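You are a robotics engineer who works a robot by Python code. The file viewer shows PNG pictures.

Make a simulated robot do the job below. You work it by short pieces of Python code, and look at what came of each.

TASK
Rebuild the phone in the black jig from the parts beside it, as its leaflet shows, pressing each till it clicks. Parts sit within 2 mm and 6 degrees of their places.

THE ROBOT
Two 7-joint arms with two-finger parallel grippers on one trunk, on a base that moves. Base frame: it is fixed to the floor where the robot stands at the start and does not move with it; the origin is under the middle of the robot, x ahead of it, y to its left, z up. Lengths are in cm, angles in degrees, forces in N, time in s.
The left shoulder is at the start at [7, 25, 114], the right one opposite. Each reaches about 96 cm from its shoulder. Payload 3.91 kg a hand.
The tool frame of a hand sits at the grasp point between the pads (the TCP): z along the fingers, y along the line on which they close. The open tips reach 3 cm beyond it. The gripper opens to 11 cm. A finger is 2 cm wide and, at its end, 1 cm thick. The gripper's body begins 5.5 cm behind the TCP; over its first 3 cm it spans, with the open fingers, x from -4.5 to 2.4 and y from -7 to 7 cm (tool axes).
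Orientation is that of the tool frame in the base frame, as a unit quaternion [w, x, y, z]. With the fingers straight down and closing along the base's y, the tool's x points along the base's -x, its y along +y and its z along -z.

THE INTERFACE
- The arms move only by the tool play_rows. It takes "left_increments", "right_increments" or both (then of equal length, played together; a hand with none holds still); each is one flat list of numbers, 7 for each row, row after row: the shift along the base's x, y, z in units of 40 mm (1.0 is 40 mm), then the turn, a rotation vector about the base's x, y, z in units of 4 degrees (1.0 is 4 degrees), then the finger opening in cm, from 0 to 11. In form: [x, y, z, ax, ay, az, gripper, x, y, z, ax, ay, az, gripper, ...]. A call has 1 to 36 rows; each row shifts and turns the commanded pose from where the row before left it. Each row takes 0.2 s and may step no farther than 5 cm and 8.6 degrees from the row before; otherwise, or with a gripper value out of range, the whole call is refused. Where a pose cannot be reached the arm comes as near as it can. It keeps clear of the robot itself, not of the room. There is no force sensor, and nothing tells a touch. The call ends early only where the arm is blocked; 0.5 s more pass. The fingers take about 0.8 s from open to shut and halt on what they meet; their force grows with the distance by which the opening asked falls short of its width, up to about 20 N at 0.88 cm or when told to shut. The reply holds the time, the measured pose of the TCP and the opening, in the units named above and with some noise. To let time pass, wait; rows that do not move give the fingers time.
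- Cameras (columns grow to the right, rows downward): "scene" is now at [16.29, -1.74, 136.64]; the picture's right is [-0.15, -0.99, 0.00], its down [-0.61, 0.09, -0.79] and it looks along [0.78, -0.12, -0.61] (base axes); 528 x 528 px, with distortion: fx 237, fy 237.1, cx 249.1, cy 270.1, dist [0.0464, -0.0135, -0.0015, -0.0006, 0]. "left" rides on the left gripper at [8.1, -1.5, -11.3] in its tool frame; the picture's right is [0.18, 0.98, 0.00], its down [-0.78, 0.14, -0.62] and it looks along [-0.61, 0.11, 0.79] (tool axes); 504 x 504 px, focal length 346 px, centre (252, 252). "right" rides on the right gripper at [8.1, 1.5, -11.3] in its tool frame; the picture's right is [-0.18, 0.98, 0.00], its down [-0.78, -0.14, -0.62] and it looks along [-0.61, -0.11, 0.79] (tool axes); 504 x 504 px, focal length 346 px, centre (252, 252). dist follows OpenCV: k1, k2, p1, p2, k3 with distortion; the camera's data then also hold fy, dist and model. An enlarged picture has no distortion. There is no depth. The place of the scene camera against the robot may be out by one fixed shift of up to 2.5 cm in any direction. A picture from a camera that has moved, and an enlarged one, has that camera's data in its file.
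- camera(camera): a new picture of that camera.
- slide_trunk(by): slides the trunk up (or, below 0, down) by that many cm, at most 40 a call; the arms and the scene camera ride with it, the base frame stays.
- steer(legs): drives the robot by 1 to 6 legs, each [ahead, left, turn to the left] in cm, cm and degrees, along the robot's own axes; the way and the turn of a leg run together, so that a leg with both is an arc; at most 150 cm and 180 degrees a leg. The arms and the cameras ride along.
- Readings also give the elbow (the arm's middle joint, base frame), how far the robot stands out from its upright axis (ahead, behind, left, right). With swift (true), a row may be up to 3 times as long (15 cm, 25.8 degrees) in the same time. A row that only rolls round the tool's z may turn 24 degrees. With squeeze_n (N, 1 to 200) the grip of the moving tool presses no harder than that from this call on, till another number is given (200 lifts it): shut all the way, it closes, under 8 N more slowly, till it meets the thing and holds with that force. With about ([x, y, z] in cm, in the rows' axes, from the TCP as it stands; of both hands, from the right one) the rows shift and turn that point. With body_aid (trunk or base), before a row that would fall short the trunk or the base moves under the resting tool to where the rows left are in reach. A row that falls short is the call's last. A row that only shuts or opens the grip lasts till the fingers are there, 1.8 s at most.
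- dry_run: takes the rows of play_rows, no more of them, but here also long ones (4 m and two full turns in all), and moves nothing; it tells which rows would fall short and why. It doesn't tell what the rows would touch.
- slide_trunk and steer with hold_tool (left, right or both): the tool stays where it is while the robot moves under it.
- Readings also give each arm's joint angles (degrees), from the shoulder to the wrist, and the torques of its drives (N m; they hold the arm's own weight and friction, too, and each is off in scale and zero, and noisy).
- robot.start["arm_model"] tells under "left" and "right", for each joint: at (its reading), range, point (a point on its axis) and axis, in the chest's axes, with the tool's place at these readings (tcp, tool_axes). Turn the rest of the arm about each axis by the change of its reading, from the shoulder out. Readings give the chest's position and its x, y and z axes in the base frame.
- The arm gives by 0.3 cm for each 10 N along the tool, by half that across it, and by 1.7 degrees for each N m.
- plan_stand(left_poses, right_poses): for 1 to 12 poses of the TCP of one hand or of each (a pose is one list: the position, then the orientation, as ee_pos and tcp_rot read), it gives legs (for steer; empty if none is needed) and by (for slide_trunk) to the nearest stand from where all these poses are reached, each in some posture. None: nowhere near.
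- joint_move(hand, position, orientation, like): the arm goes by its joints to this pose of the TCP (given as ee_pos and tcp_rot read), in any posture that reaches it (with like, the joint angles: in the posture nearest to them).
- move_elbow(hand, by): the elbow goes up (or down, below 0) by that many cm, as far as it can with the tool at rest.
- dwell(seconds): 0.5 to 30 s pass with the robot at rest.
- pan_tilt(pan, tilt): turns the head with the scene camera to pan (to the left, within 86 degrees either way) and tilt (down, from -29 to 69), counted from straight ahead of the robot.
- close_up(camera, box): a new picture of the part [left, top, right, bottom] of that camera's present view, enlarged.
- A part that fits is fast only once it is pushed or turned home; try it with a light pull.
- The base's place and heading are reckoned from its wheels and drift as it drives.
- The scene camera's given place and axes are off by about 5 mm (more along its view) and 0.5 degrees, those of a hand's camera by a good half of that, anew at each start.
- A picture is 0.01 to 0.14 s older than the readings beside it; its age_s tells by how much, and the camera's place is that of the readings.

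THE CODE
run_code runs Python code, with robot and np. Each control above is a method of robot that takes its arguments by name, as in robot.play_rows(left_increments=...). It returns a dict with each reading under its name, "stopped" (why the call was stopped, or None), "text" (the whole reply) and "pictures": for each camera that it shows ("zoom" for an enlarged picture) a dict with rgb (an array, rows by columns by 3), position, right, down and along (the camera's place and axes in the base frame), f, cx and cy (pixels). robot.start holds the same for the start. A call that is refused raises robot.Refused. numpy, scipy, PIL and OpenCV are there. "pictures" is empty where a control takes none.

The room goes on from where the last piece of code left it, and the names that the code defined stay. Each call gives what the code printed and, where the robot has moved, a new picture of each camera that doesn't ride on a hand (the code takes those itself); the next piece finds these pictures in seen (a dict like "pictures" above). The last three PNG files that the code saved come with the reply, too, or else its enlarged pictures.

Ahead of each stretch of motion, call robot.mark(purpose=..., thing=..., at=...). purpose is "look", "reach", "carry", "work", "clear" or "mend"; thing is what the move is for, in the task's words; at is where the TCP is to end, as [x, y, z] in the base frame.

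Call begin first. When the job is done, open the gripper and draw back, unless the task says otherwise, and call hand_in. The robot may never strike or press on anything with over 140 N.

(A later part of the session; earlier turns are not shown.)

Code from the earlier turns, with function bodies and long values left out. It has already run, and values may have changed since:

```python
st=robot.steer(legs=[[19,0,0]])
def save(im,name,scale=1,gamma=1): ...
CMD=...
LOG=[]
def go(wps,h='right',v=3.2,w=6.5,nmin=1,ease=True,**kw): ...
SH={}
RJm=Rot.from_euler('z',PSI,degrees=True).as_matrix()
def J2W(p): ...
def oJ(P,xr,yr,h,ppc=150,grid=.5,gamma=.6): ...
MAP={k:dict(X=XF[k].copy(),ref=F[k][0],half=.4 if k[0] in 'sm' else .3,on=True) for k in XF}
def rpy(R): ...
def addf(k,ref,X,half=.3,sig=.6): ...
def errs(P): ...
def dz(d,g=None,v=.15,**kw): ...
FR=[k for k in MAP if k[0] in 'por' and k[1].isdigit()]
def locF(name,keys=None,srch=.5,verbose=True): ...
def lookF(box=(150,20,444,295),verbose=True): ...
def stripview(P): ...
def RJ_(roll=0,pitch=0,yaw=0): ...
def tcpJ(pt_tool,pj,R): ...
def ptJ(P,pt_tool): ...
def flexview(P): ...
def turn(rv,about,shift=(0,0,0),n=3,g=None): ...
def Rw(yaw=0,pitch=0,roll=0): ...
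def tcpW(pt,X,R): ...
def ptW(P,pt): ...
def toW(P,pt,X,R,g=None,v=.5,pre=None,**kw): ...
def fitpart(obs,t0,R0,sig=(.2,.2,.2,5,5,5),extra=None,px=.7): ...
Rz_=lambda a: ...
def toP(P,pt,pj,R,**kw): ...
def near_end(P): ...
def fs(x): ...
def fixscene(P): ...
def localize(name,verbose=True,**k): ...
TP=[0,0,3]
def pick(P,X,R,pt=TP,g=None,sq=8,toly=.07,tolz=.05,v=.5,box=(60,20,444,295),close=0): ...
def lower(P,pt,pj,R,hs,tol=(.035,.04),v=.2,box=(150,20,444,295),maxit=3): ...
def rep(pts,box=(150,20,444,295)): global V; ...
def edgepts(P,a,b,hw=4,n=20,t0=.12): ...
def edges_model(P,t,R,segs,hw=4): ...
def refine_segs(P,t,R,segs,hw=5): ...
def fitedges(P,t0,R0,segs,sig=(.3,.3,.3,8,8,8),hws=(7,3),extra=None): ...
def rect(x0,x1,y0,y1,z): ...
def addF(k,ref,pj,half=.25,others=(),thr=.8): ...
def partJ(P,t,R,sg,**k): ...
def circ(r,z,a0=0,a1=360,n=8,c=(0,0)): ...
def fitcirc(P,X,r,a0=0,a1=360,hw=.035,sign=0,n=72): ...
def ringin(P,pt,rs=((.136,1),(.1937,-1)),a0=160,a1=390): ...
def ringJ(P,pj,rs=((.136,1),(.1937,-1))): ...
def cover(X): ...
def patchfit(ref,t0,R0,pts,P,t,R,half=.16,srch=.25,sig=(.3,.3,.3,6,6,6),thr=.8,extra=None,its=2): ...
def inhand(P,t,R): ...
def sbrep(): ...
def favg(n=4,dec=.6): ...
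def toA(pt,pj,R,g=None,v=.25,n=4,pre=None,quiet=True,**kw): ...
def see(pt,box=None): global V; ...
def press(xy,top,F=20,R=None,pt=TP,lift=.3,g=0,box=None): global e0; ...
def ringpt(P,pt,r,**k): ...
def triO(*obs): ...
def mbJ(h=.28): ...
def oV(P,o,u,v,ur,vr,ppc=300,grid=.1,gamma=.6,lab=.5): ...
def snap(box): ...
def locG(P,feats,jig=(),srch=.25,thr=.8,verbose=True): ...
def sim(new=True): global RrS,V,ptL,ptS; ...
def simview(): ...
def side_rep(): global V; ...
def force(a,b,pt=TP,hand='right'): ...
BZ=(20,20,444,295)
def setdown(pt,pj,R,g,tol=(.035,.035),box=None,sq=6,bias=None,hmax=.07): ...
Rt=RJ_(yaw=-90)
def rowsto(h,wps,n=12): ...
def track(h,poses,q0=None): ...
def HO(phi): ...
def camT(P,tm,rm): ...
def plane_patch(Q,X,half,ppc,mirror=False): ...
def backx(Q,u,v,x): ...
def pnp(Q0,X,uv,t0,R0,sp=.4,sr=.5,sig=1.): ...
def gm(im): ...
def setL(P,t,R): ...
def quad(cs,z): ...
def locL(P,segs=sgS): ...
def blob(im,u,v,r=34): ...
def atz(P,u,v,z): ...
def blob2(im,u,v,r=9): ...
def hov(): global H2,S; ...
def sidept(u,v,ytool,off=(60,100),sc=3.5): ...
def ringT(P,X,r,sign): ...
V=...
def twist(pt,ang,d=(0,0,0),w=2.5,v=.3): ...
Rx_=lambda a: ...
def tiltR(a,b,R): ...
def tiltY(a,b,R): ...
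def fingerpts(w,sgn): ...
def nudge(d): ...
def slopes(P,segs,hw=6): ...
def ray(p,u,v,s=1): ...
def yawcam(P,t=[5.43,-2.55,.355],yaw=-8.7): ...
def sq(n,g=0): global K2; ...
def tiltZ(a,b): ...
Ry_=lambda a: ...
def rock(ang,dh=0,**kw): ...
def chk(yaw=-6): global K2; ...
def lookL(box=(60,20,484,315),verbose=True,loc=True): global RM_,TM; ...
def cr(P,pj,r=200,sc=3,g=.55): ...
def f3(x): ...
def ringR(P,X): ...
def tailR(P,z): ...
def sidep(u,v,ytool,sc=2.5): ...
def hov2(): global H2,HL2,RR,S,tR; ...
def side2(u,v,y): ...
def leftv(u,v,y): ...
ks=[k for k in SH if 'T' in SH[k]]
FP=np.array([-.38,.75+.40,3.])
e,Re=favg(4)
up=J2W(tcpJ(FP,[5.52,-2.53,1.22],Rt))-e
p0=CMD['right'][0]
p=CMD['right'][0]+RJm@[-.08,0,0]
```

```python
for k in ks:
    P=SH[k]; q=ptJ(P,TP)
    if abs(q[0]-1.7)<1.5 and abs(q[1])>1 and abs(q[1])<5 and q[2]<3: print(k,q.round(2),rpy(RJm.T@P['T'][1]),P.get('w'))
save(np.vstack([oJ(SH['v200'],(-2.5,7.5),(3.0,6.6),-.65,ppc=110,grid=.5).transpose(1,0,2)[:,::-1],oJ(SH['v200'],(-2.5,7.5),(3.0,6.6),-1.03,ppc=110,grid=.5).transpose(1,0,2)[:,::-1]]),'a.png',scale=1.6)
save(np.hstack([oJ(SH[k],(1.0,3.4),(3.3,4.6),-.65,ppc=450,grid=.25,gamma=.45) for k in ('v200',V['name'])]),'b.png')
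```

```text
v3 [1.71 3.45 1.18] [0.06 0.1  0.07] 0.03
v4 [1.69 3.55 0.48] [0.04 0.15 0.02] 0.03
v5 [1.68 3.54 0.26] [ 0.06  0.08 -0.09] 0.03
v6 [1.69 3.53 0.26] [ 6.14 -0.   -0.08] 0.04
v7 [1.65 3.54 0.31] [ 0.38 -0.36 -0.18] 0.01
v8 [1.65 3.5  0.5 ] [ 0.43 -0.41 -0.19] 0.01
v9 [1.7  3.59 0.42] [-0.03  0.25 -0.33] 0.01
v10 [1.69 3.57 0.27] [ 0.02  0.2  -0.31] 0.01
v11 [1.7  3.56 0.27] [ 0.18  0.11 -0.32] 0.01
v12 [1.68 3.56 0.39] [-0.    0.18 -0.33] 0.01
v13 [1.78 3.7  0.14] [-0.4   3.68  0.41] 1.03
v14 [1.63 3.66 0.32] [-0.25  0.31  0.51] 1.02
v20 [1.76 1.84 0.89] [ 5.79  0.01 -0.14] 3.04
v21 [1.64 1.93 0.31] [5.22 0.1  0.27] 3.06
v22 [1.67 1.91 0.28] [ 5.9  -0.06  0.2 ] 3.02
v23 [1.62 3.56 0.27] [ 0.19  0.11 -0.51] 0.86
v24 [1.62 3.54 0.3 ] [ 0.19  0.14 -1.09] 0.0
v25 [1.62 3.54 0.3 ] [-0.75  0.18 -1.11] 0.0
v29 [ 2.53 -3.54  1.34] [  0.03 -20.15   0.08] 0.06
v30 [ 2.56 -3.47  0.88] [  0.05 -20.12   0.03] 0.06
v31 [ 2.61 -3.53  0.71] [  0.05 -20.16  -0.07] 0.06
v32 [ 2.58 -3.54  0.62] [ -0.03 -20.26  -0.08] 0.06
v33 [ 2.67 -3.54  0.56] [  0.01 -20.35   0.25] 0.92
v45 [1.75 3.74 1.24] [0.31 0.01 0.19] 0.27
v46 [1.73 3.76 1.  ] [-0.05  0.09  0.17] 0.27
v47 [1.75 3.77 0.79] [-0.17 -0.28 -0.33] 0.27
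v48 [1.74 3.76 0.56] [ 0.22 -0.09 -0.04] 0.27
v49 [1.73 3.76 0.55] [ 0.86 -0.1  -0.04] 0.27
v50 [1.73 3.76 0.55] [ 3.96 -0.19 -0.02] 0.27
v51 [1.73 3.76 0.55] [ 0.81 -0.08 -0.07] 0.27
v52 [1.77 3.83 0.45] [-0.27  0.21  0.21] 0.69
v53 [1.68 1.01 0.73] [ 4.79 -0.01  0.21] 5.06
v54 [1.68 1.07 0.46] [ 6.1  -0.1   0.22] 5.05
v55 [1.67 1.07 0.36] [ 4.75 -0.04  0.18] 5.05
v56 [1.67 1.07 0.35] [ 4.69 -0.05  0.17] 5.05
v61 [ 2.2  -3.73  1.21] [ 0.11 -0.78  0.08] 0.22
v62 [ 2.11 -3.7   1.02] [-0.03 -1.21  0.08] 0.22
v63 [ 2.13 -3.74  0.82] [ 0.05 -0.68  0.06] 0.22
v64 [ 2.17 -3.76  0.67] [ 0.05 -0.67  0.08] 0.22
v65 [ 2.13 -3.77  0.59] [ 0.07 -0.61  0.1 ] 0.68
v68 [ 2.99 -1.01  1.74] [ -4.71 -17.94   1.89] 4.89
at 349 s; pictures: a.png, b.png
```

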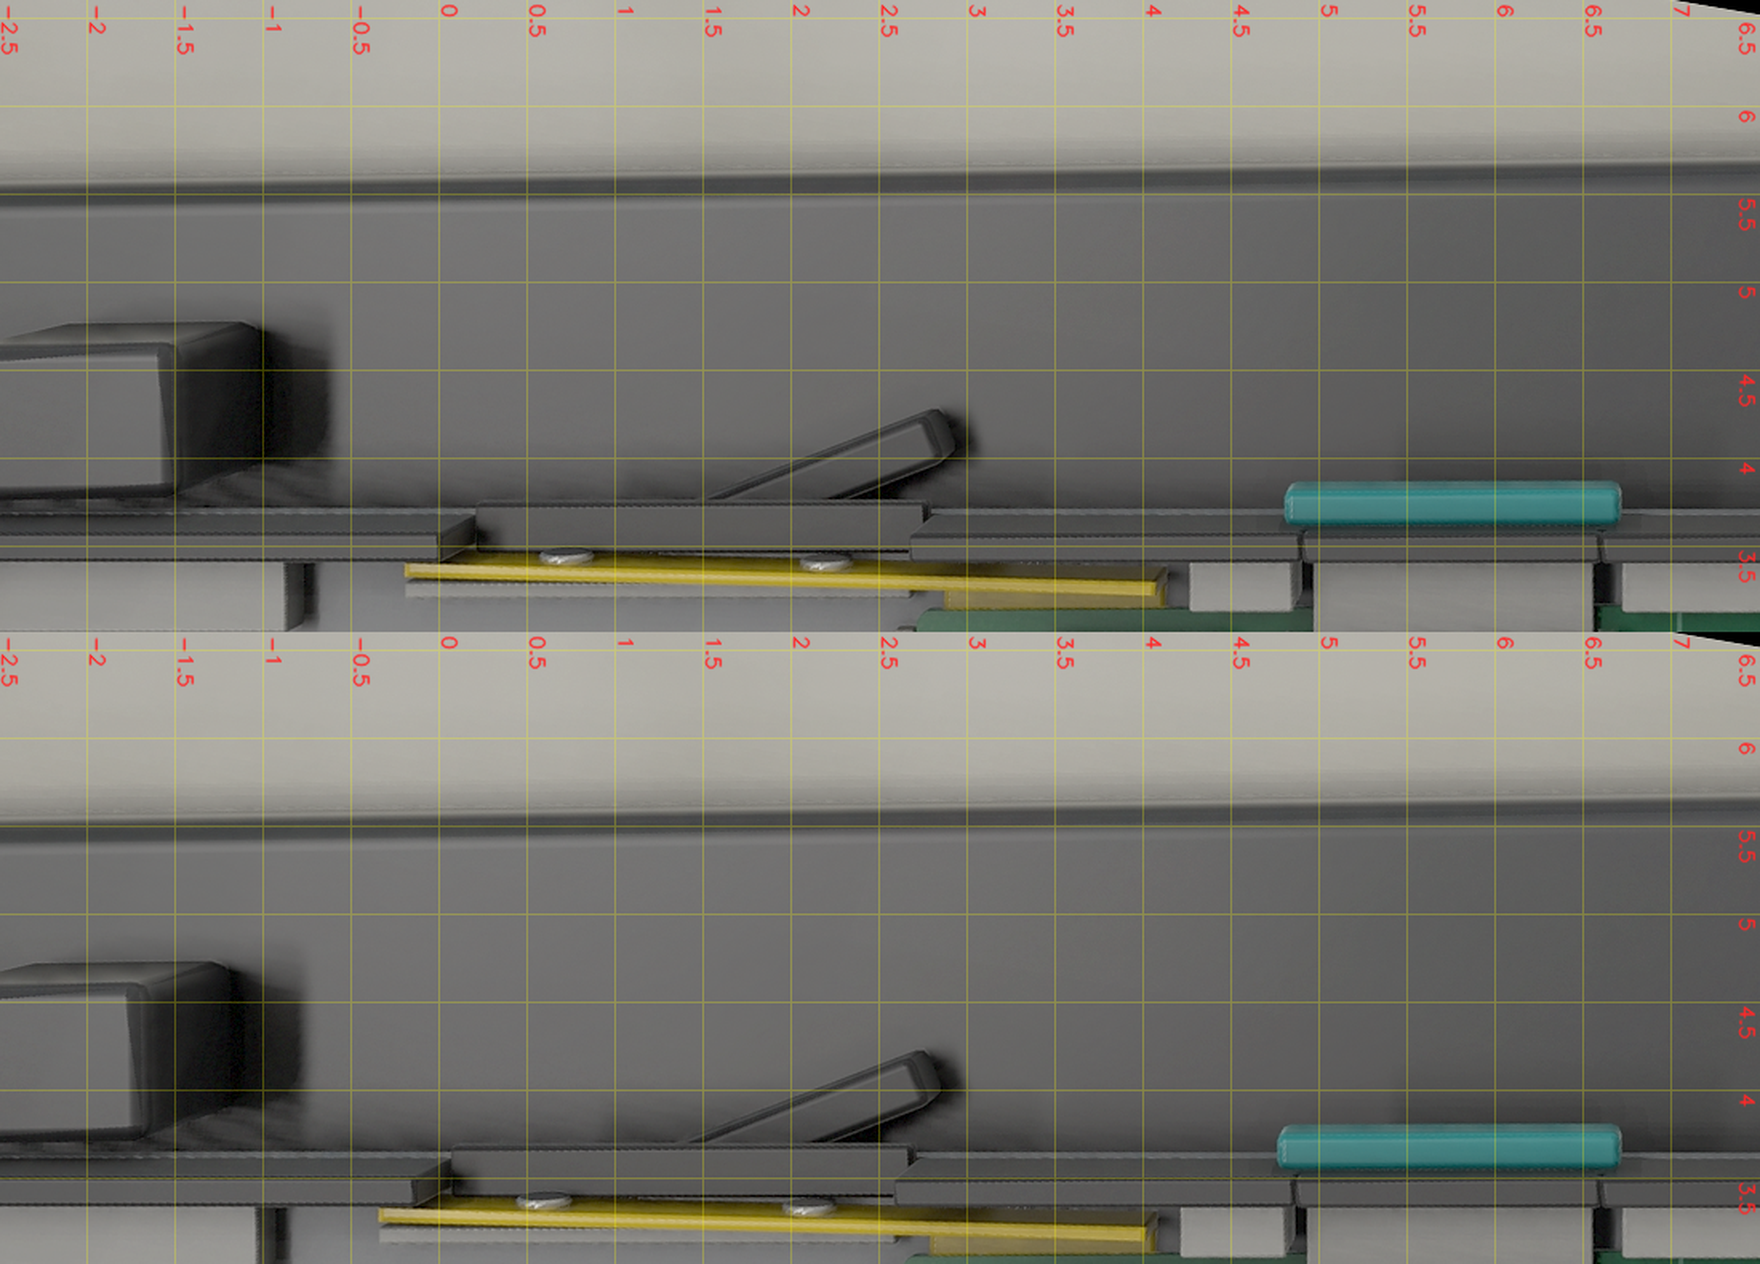

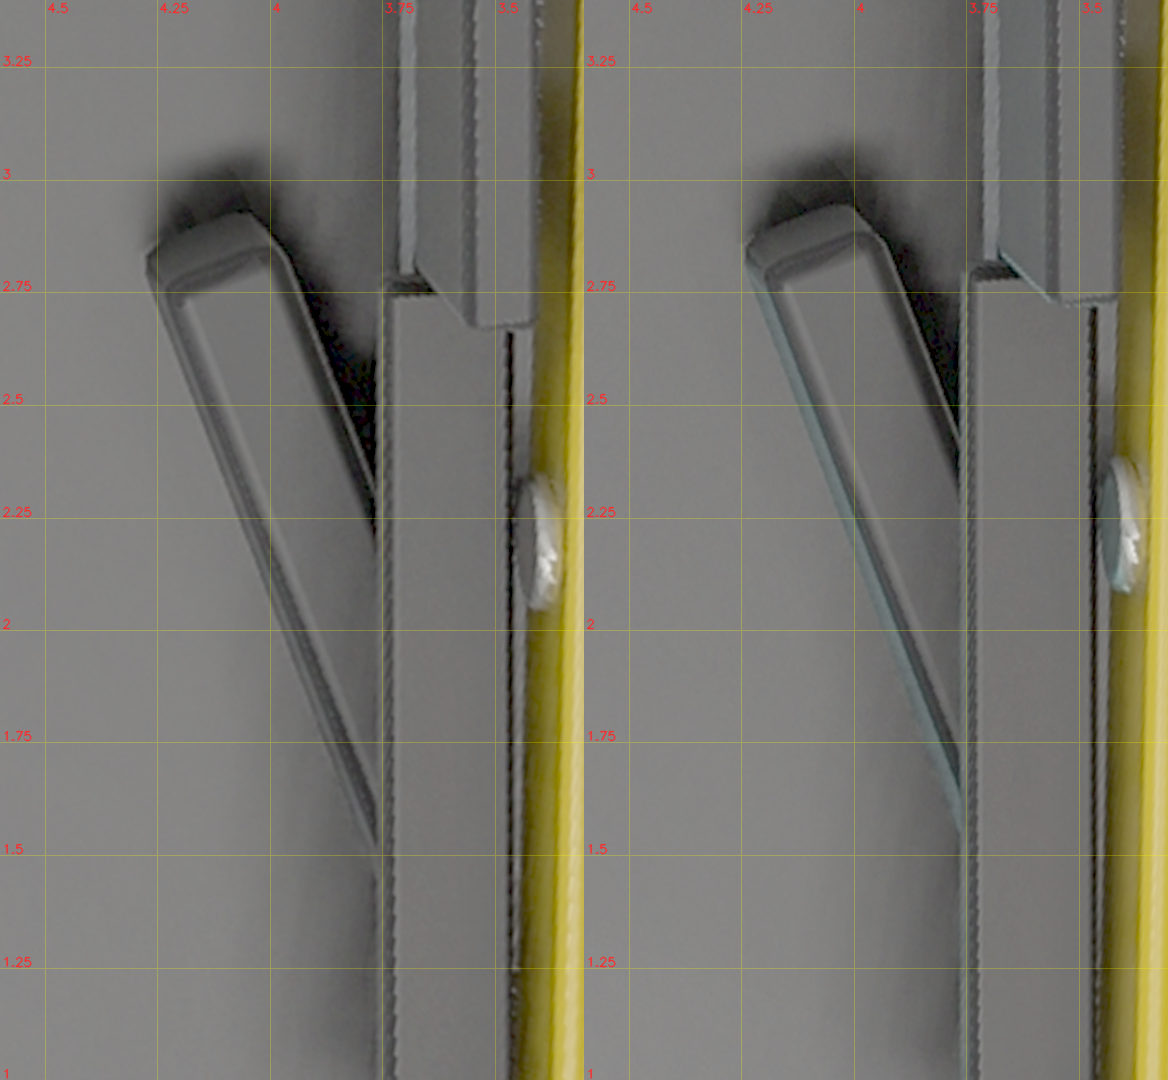

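```python
KP=np.array([-1.03,.75+.40,3.115]); e,Re=favg(6); e=np.array([-.12,.13,.03]); p0=CMD['right'][0]
hv=J2W(tcpJ(KP,[2.65,4.02,.85],Rt))-e
robot.mark(purpose='mend',thing='volume key',at=list((hv-[0,0,1.5]).round(1)))
go([(p0+[0,0,1.0],None,None),(p0+(hv-p0)*.2+[0,0,1.7],None,None),(hv+[0,-.5,.6],None,None),(hv,None,None)],v=1.8,quiet=True)
BW=(20,20,484,484)
see(KP,BW)
save(V['rgb'],'a.png',scale=.6,gamma=.6)
save(oJ(V,(3.0,8.2),(-3.9,3.9),.33,ppc=220,grid=.5),'b.png')
```

```text
t 351.0 [2.503 4.055 0.896] [ -0.11  -0.09 -90.06] e [-0.262  0.164  0.076]
at 351 s; pictures: scene, a.png, b.png
```

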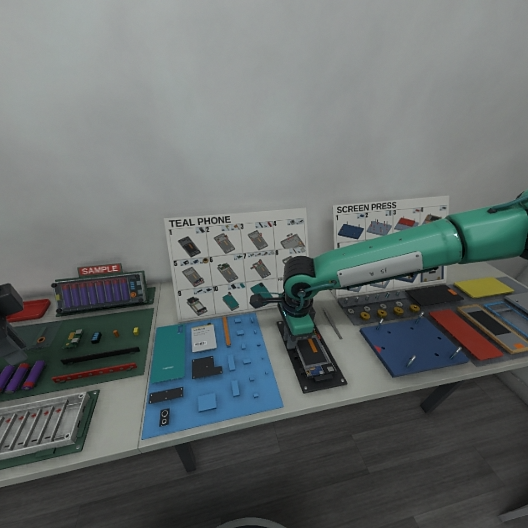

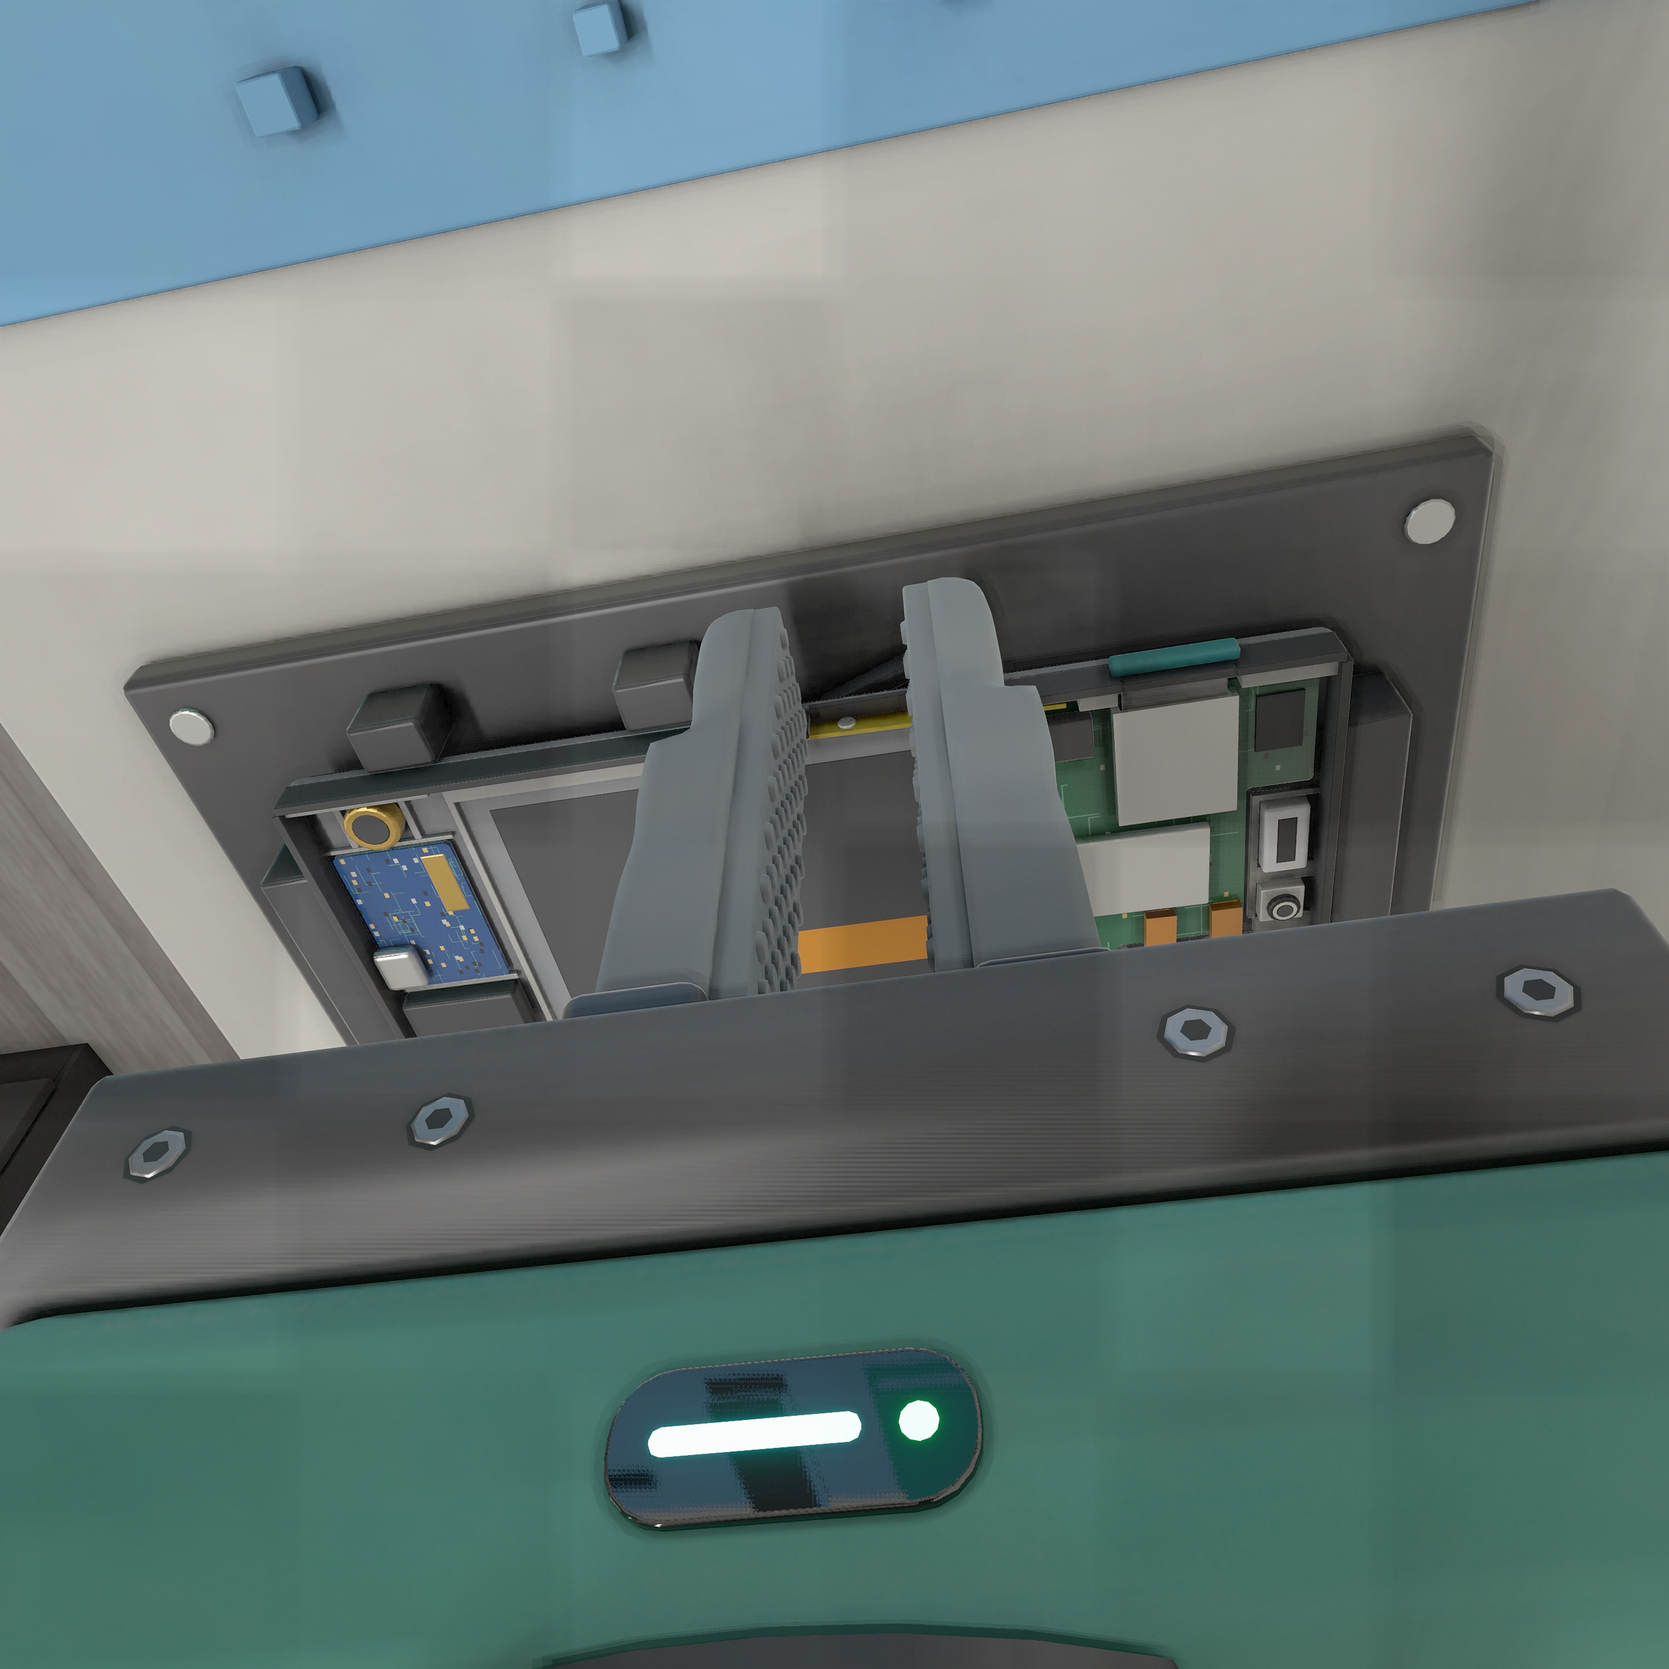

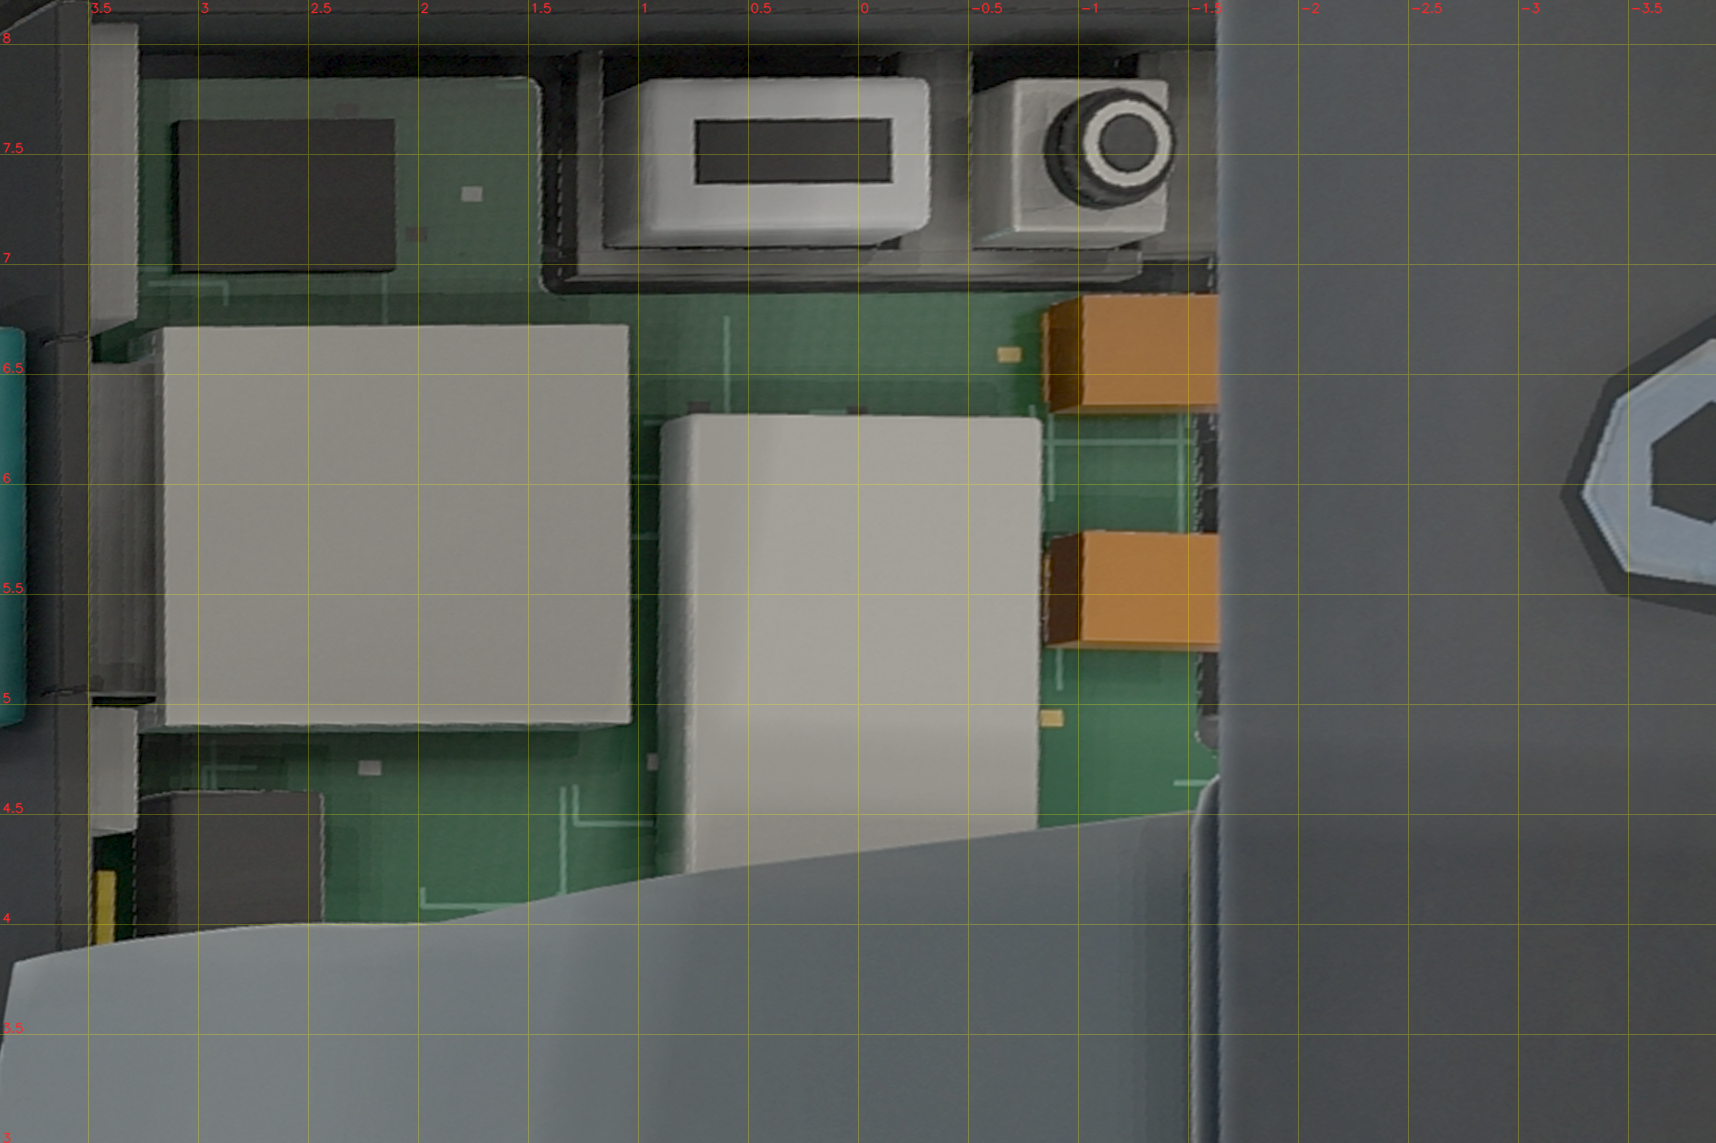

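```python
BK=(60,110,460,310)
p=CMD['right'][0]+RJm@[.07,-.05,0]
go([(p+[0,0,-.2],None,None),(p+[0,0,-1.42],None,None)],v=.5,quiet=True); see(KP,BK)
def keyv(h=-.65,xr=(0,5),yr=(3.0,6.2),P=None,n='a.png'): save(oJ(P or V,xr,yr,h,ppc=300,grid=.25,gamma=.42).transpose(1,0,2)[:,::-1].copy(),n)
keyv()
```

```text
t 352.3 [ 2.627  3.948 -0.511] [ -0.12  -0.17 -89.98] e [-0.206  0.113  0.088]
at 352 s; pictures: scene, a.png
```

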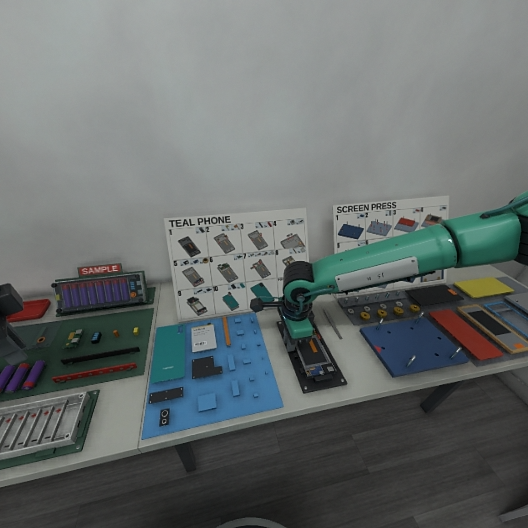

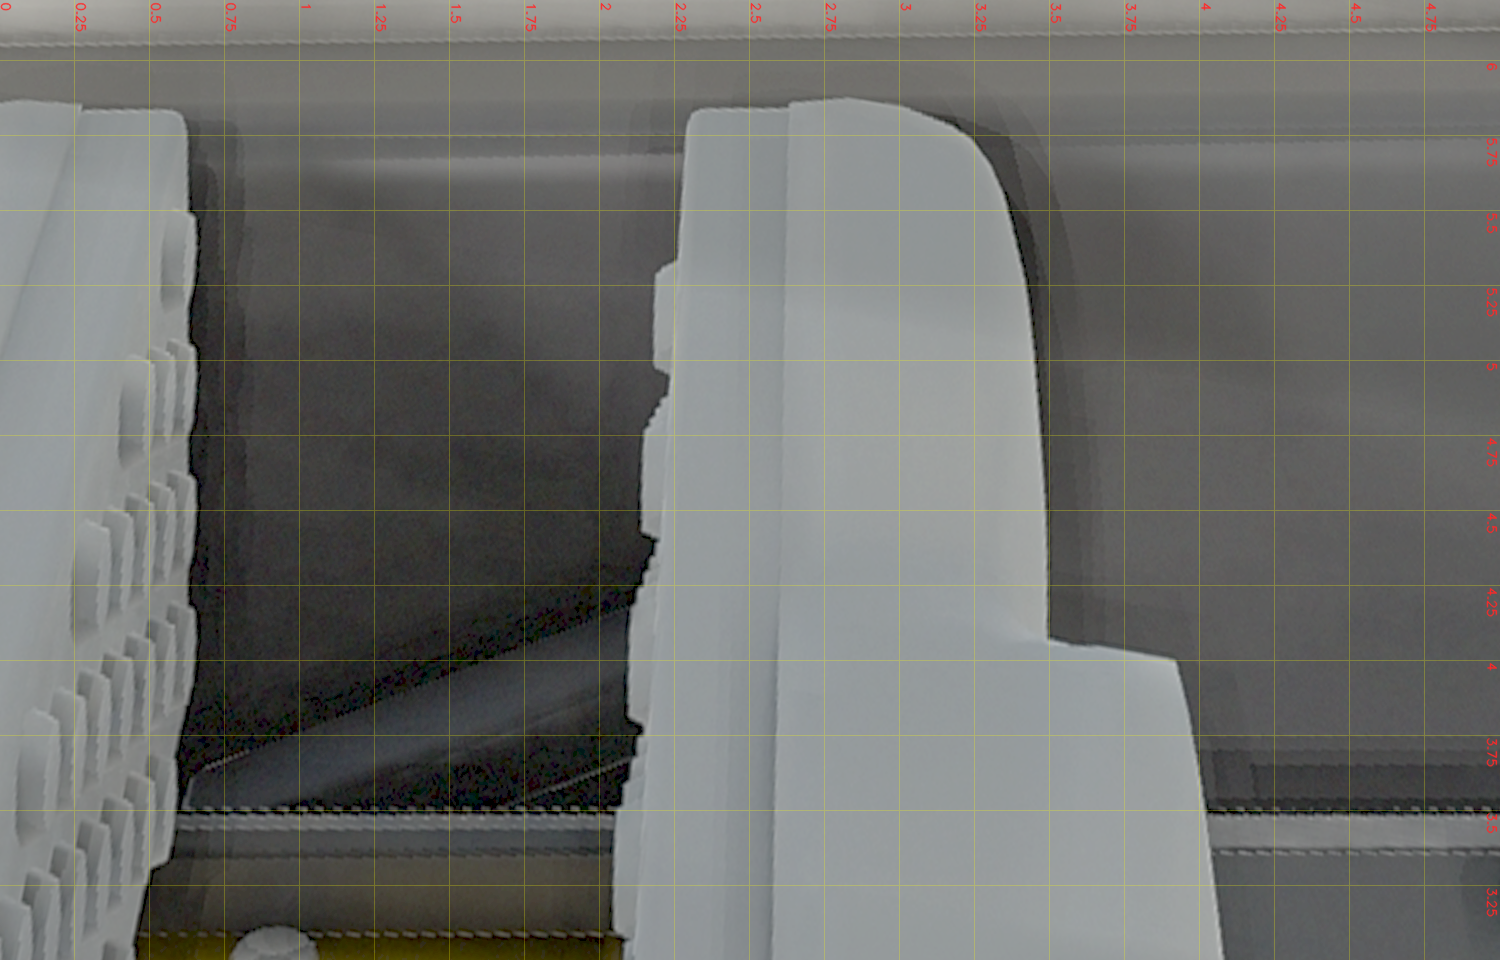

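```python
e0=.08; i0=len(LOG)-1
go([(CMD['right'][0]+RJm@[0,.03,-.30],None,None)],v=.15,quiet=True); rep([KP],BK); force(i0,len(LOG)-1,KP)
keyv()
```

```text
353.2 F 10.2 [ 2.408  4.138 -0.484] [  3.12   2.09 -87.65] [18.93, -1.12, 7.24, 0.84, -0.07, -0.1, 0.05]
353.2 [-1.58  0.49 -1.49  0.17 -0.13  0.02  0.03] F [-0.5  0.5  4. ] res [ 0.06  0.35 -0.12  0.4  -0.07 -0.02  0.03]
at 353 s; pictures: scene, a.png
```

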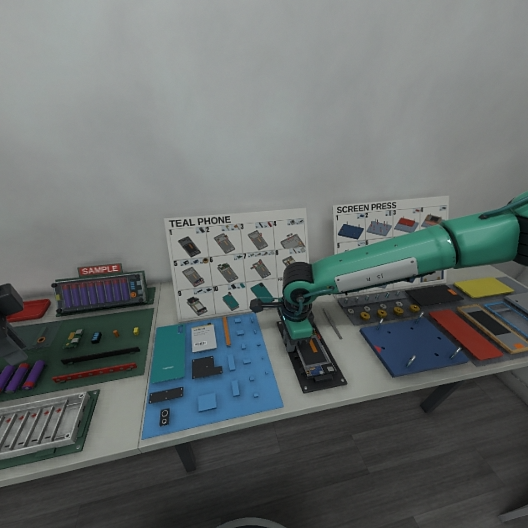

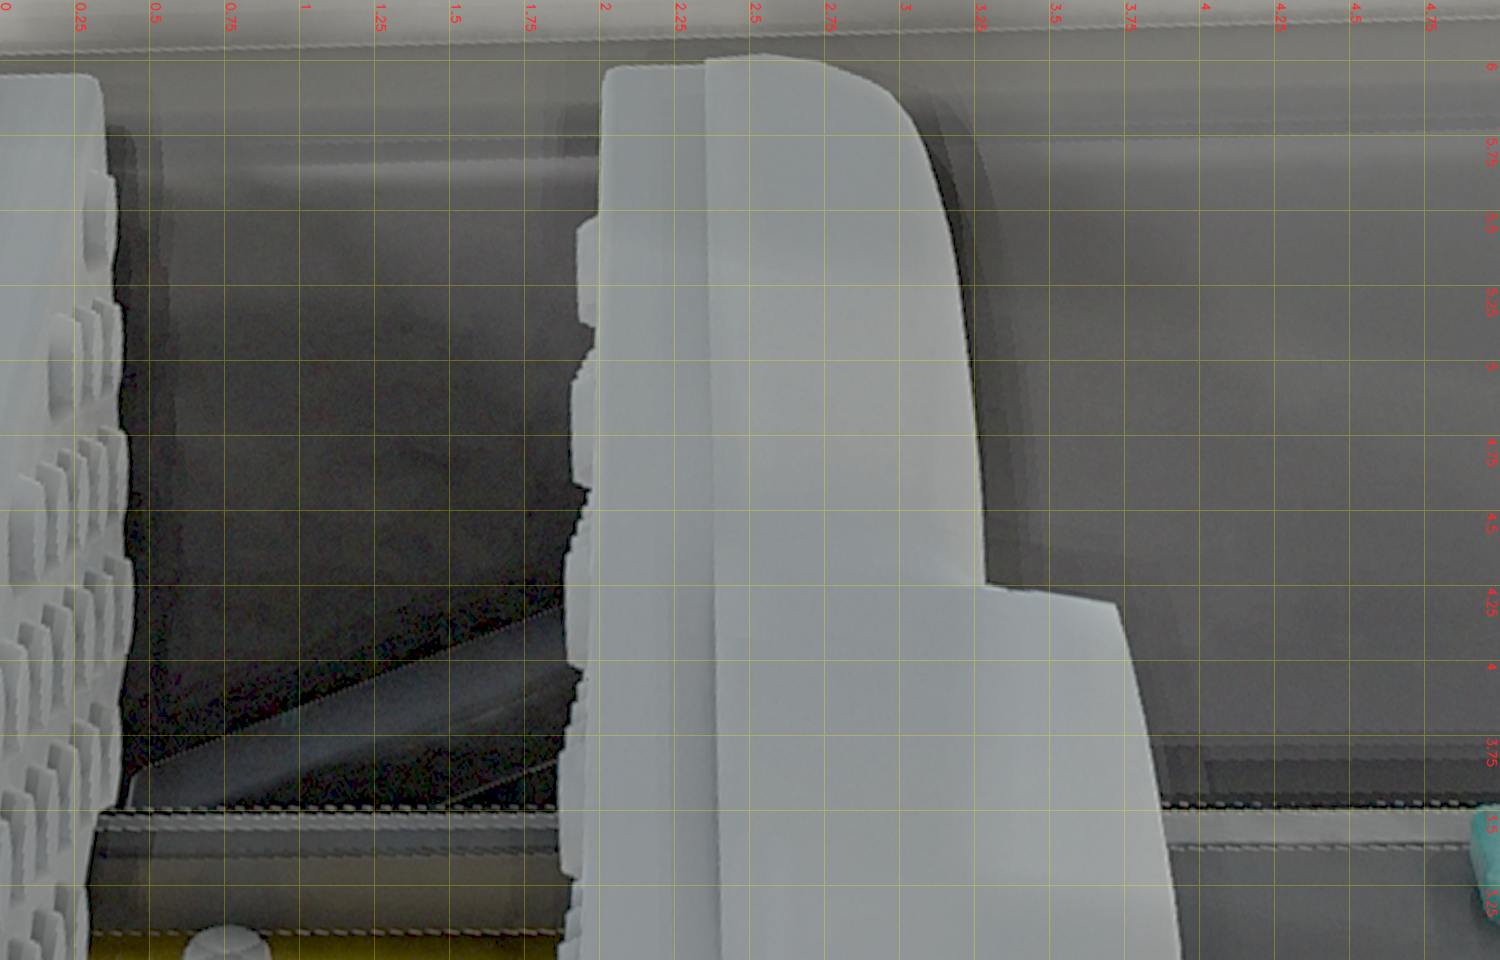

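```python
V=lookF((20,110,484,310)); print(ptJ(V,KP),rpy(RJm.T@V['T'][1]),errs(V)[0])
print({k:(v.get('on',None) if isinstance(v,dict) else None) for k,v in MAP.items()})
print(FR)
keyv()
```

```text
v212 frame: n 5 res 0.5 J [1.027 5.06  2.777] rpy [  3.78   3.19 -87.  ] d prior [-0.39  0.05  0.26  3.49 -3.66  3.53]
[ 2.423  4.272 -0.308] [  3.78   3.19 -87.  ] [-0.664  0.133  0.562]
{'p1': True, 'p2': True, 'p3': True, 'p4': True, 'o1': True, 'o2': True, 'o3': True, 'o4': True, 's1': True, 's2': True, 'motor': False, 'fcam': False, 'sim': False, 'mcam': False, 'ypad': False, 'opad': False, 'sub': False, 's3': True, 's4': True, 'cs1': True, 'cs2': True, 'cin': False, 'simA': False, 'simB': False, 'shA': False, 'shB': False, 'usb': False, 'cab': True, 'cs3': True, 'cs4': True, 'cs5': True, 'mb1': False, 'mb2': False, 'ear': False, 'st1': True, 'st2': False, 'uw': False, 'uw2': False, 'r1': False, 'r2': False, 'r3': False, 'r4': False, 'r5': False, 'r6': False, 'r7': False, 'r8': False, 'r9': False, 'r10': True, 'r11': True, 'r12': True, 'r13': True, 'r14': True, 'r15': True, 'spk1': False, 'spk2': False, 'sb1': False, 'sb2': False, 'sb3': False, 'matc': False, 'lf1': False, 'redk': False, 'cab2': True, 'sb4': False, 'sb5': False, 'cab3': True, 'fy': False, 'fo': False, 'r16': False, 'r17': True, 'r18': True, 'r19': False, 'r20': True, 'r21': True, 'r22': True, 'n1': True, 'n2': True, 'n3': True, 'n4': True, 'n5': True, 'n6': True, 'n7': True, 'n8': True, 'n9': True, 'm3': False, 'm4': False, 'm5': False, 'm6': False, 'm7': False, 'm8': False, 'y1': True, 'y2': True, 'y3': True, 'y4': True, 'y5': True, 'y6': True, 'y7': True, 'y8': True, 'b1': False, 'b2': True, 'b3': True, 'b4': True, 'b5': True, 'b6': True, 'b7': True, 'cabN': True, 'cabL': True, 'stS': True, 'stB': True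, 'g1': True, 'g2': True, 'g3': True, 'g4': True, 'g5': True, 'g6': True, 'g7': True}
['p1', 'p2', 'p3', 'p4', 'o1', 'o2', 'o3', 'o4', 'r1', 'r2', 'r3', 'r4', 'r5', 'r6', 'r7', 'r8', 'r9', 'r10', 'r11', 'r12', 'r13', 'r14', 'r15', 'fy', 'fo', 'r16', 'r17', 'r18', 'r19', 'r20', 'r21', 'r22', 'n1', 'n2', 'n3', 'n4', 'n5', 'n6', 'n7', 'n8', 'n9', 'y1', 'y2', 'y3', 'y4', 'y5', 'y6', 'y7', 'y8', 'b1', 'b2', 'b3', 'b4', 'b5', 'b6', 'b7', 'g1', 'g2', 'g3', 'g4', 'g5', 'g6', 'g7']
at 353 s; pictures: a.png
```

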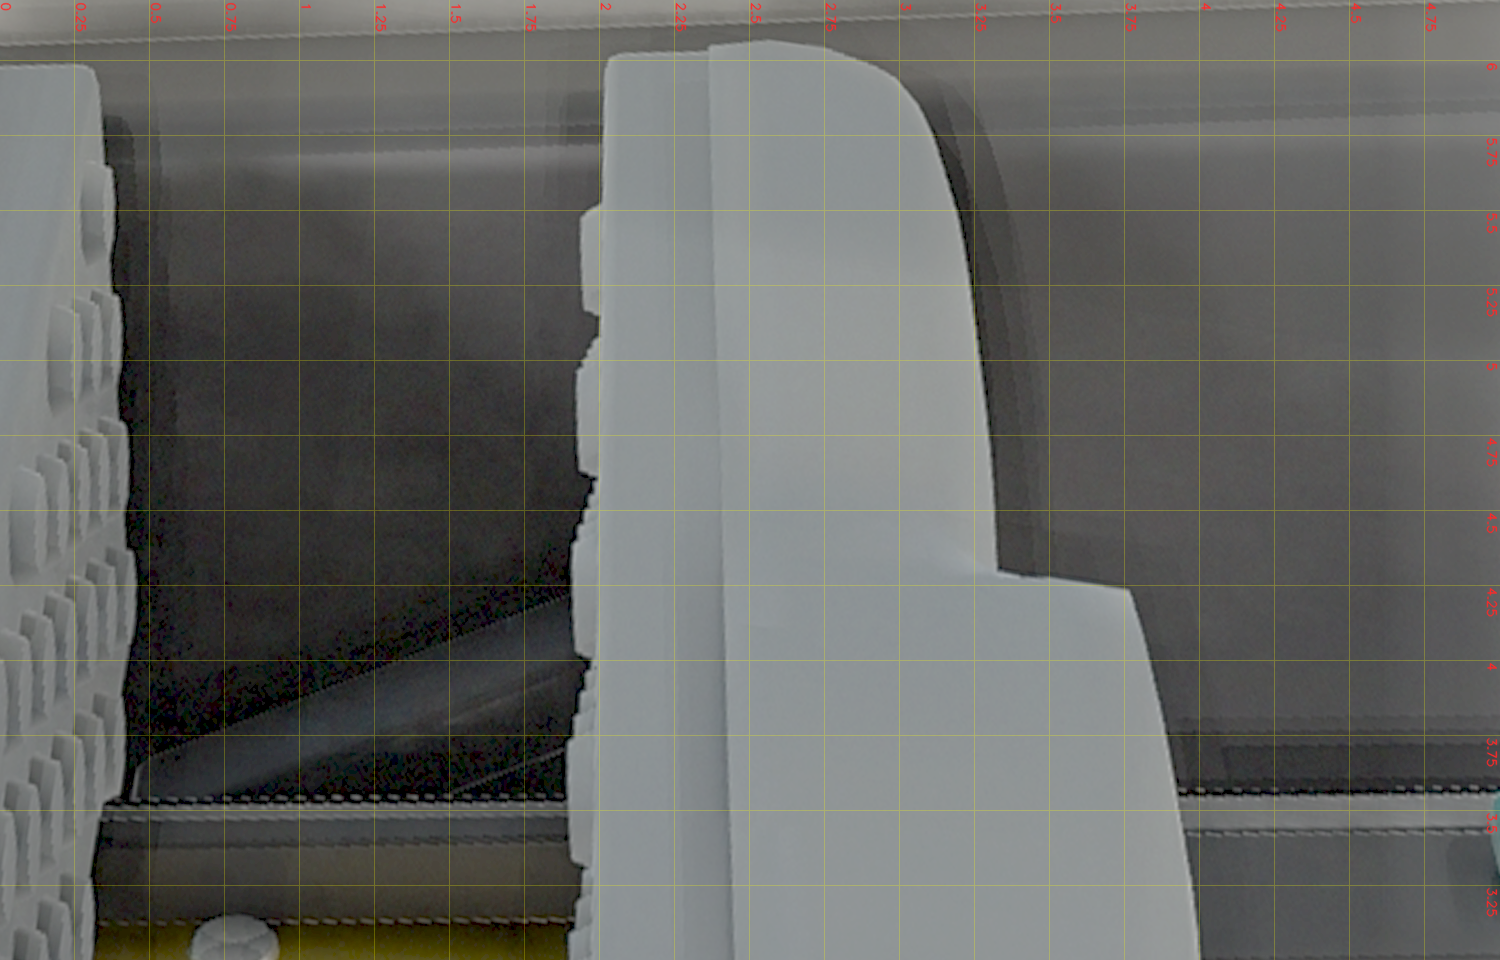

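```python
locF('v209'); locF('v210')
P=SH['v209']
save(oJ(P,(-8.3,-3.0),(-2,4),.19,ppc=200,grid=.5),'b.png')
newf={'k1':(6.72,3.15,.385),'k2':(6.72,1.05,.385),'k3':(4.92,1.05,.385),'k4':(4.92,3.15,.385),'k5':(7.65,.74,.32),'k6':(7.37,-.15,.32),'k7':(7.3,1.6,.14),'k8':(6.3,-.8,.385),'k9':(7.64,2.12,.19),
      'k10':(-6.05,2.2,.21),'k11':(-6.05,1.0,.21),'k12':(-7.0,1.8,.19),'k13':(-6.8,.6,.19),'k14':(-6.2,-.3,.19),'k15':(-7.05,2.95,.35)}
for k,x in newf.items():
    addf(k,'v209',J2W(x),half=.3); FR.append(k)
for n_ in ('v210','v211','v212'): locF(n_); print(ptJ(SH[n_],KP))
keyv()
```

```text
v209 frame: n 8 res 0.3 J [1.36  5.091 4.011] rpy [ -0.11  -0.09 -90.06] d prior [-0.03 -0.03 -0.01 -0.06 -0.06  0.71]
v210 frame: n 8 res 0.4 J [1.484 4.987 2.603] rpy [ -0.12  -0.17 -89.98] d prior [-0.05 -0.04 -0.07 -0.08 -0.12  0.64]
v210 frame: n 21 res 0.2 J [1.483 4.99  2.614] rpy [ -0.12  -0.11 -89.99] d prior [-0.05 -0.03 -0.06 -0.01 -0.13  0.63]
[ 2.626  3.955 -0.501]
v211 frame: n 18 res 0.2 J [1.463 5.068 2.456] rpy [  0.    -0.13 -89.99] d prior [ 0.05  0.07 -0.06 -0.09 -0.12  0.66]
[ 2.613  4.031 -0.656]
v212 frame: n 17 res 0.2 J [1.462 5.068 2.459] rpy [  0.01  -0.11 -89.98] d prior [ 0.04  0.07 -0.06 -0.07 -0.12  0.66]
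[ 2.613  4.032 -0.654]
at 353 s; pictures: b.png, a.png
```

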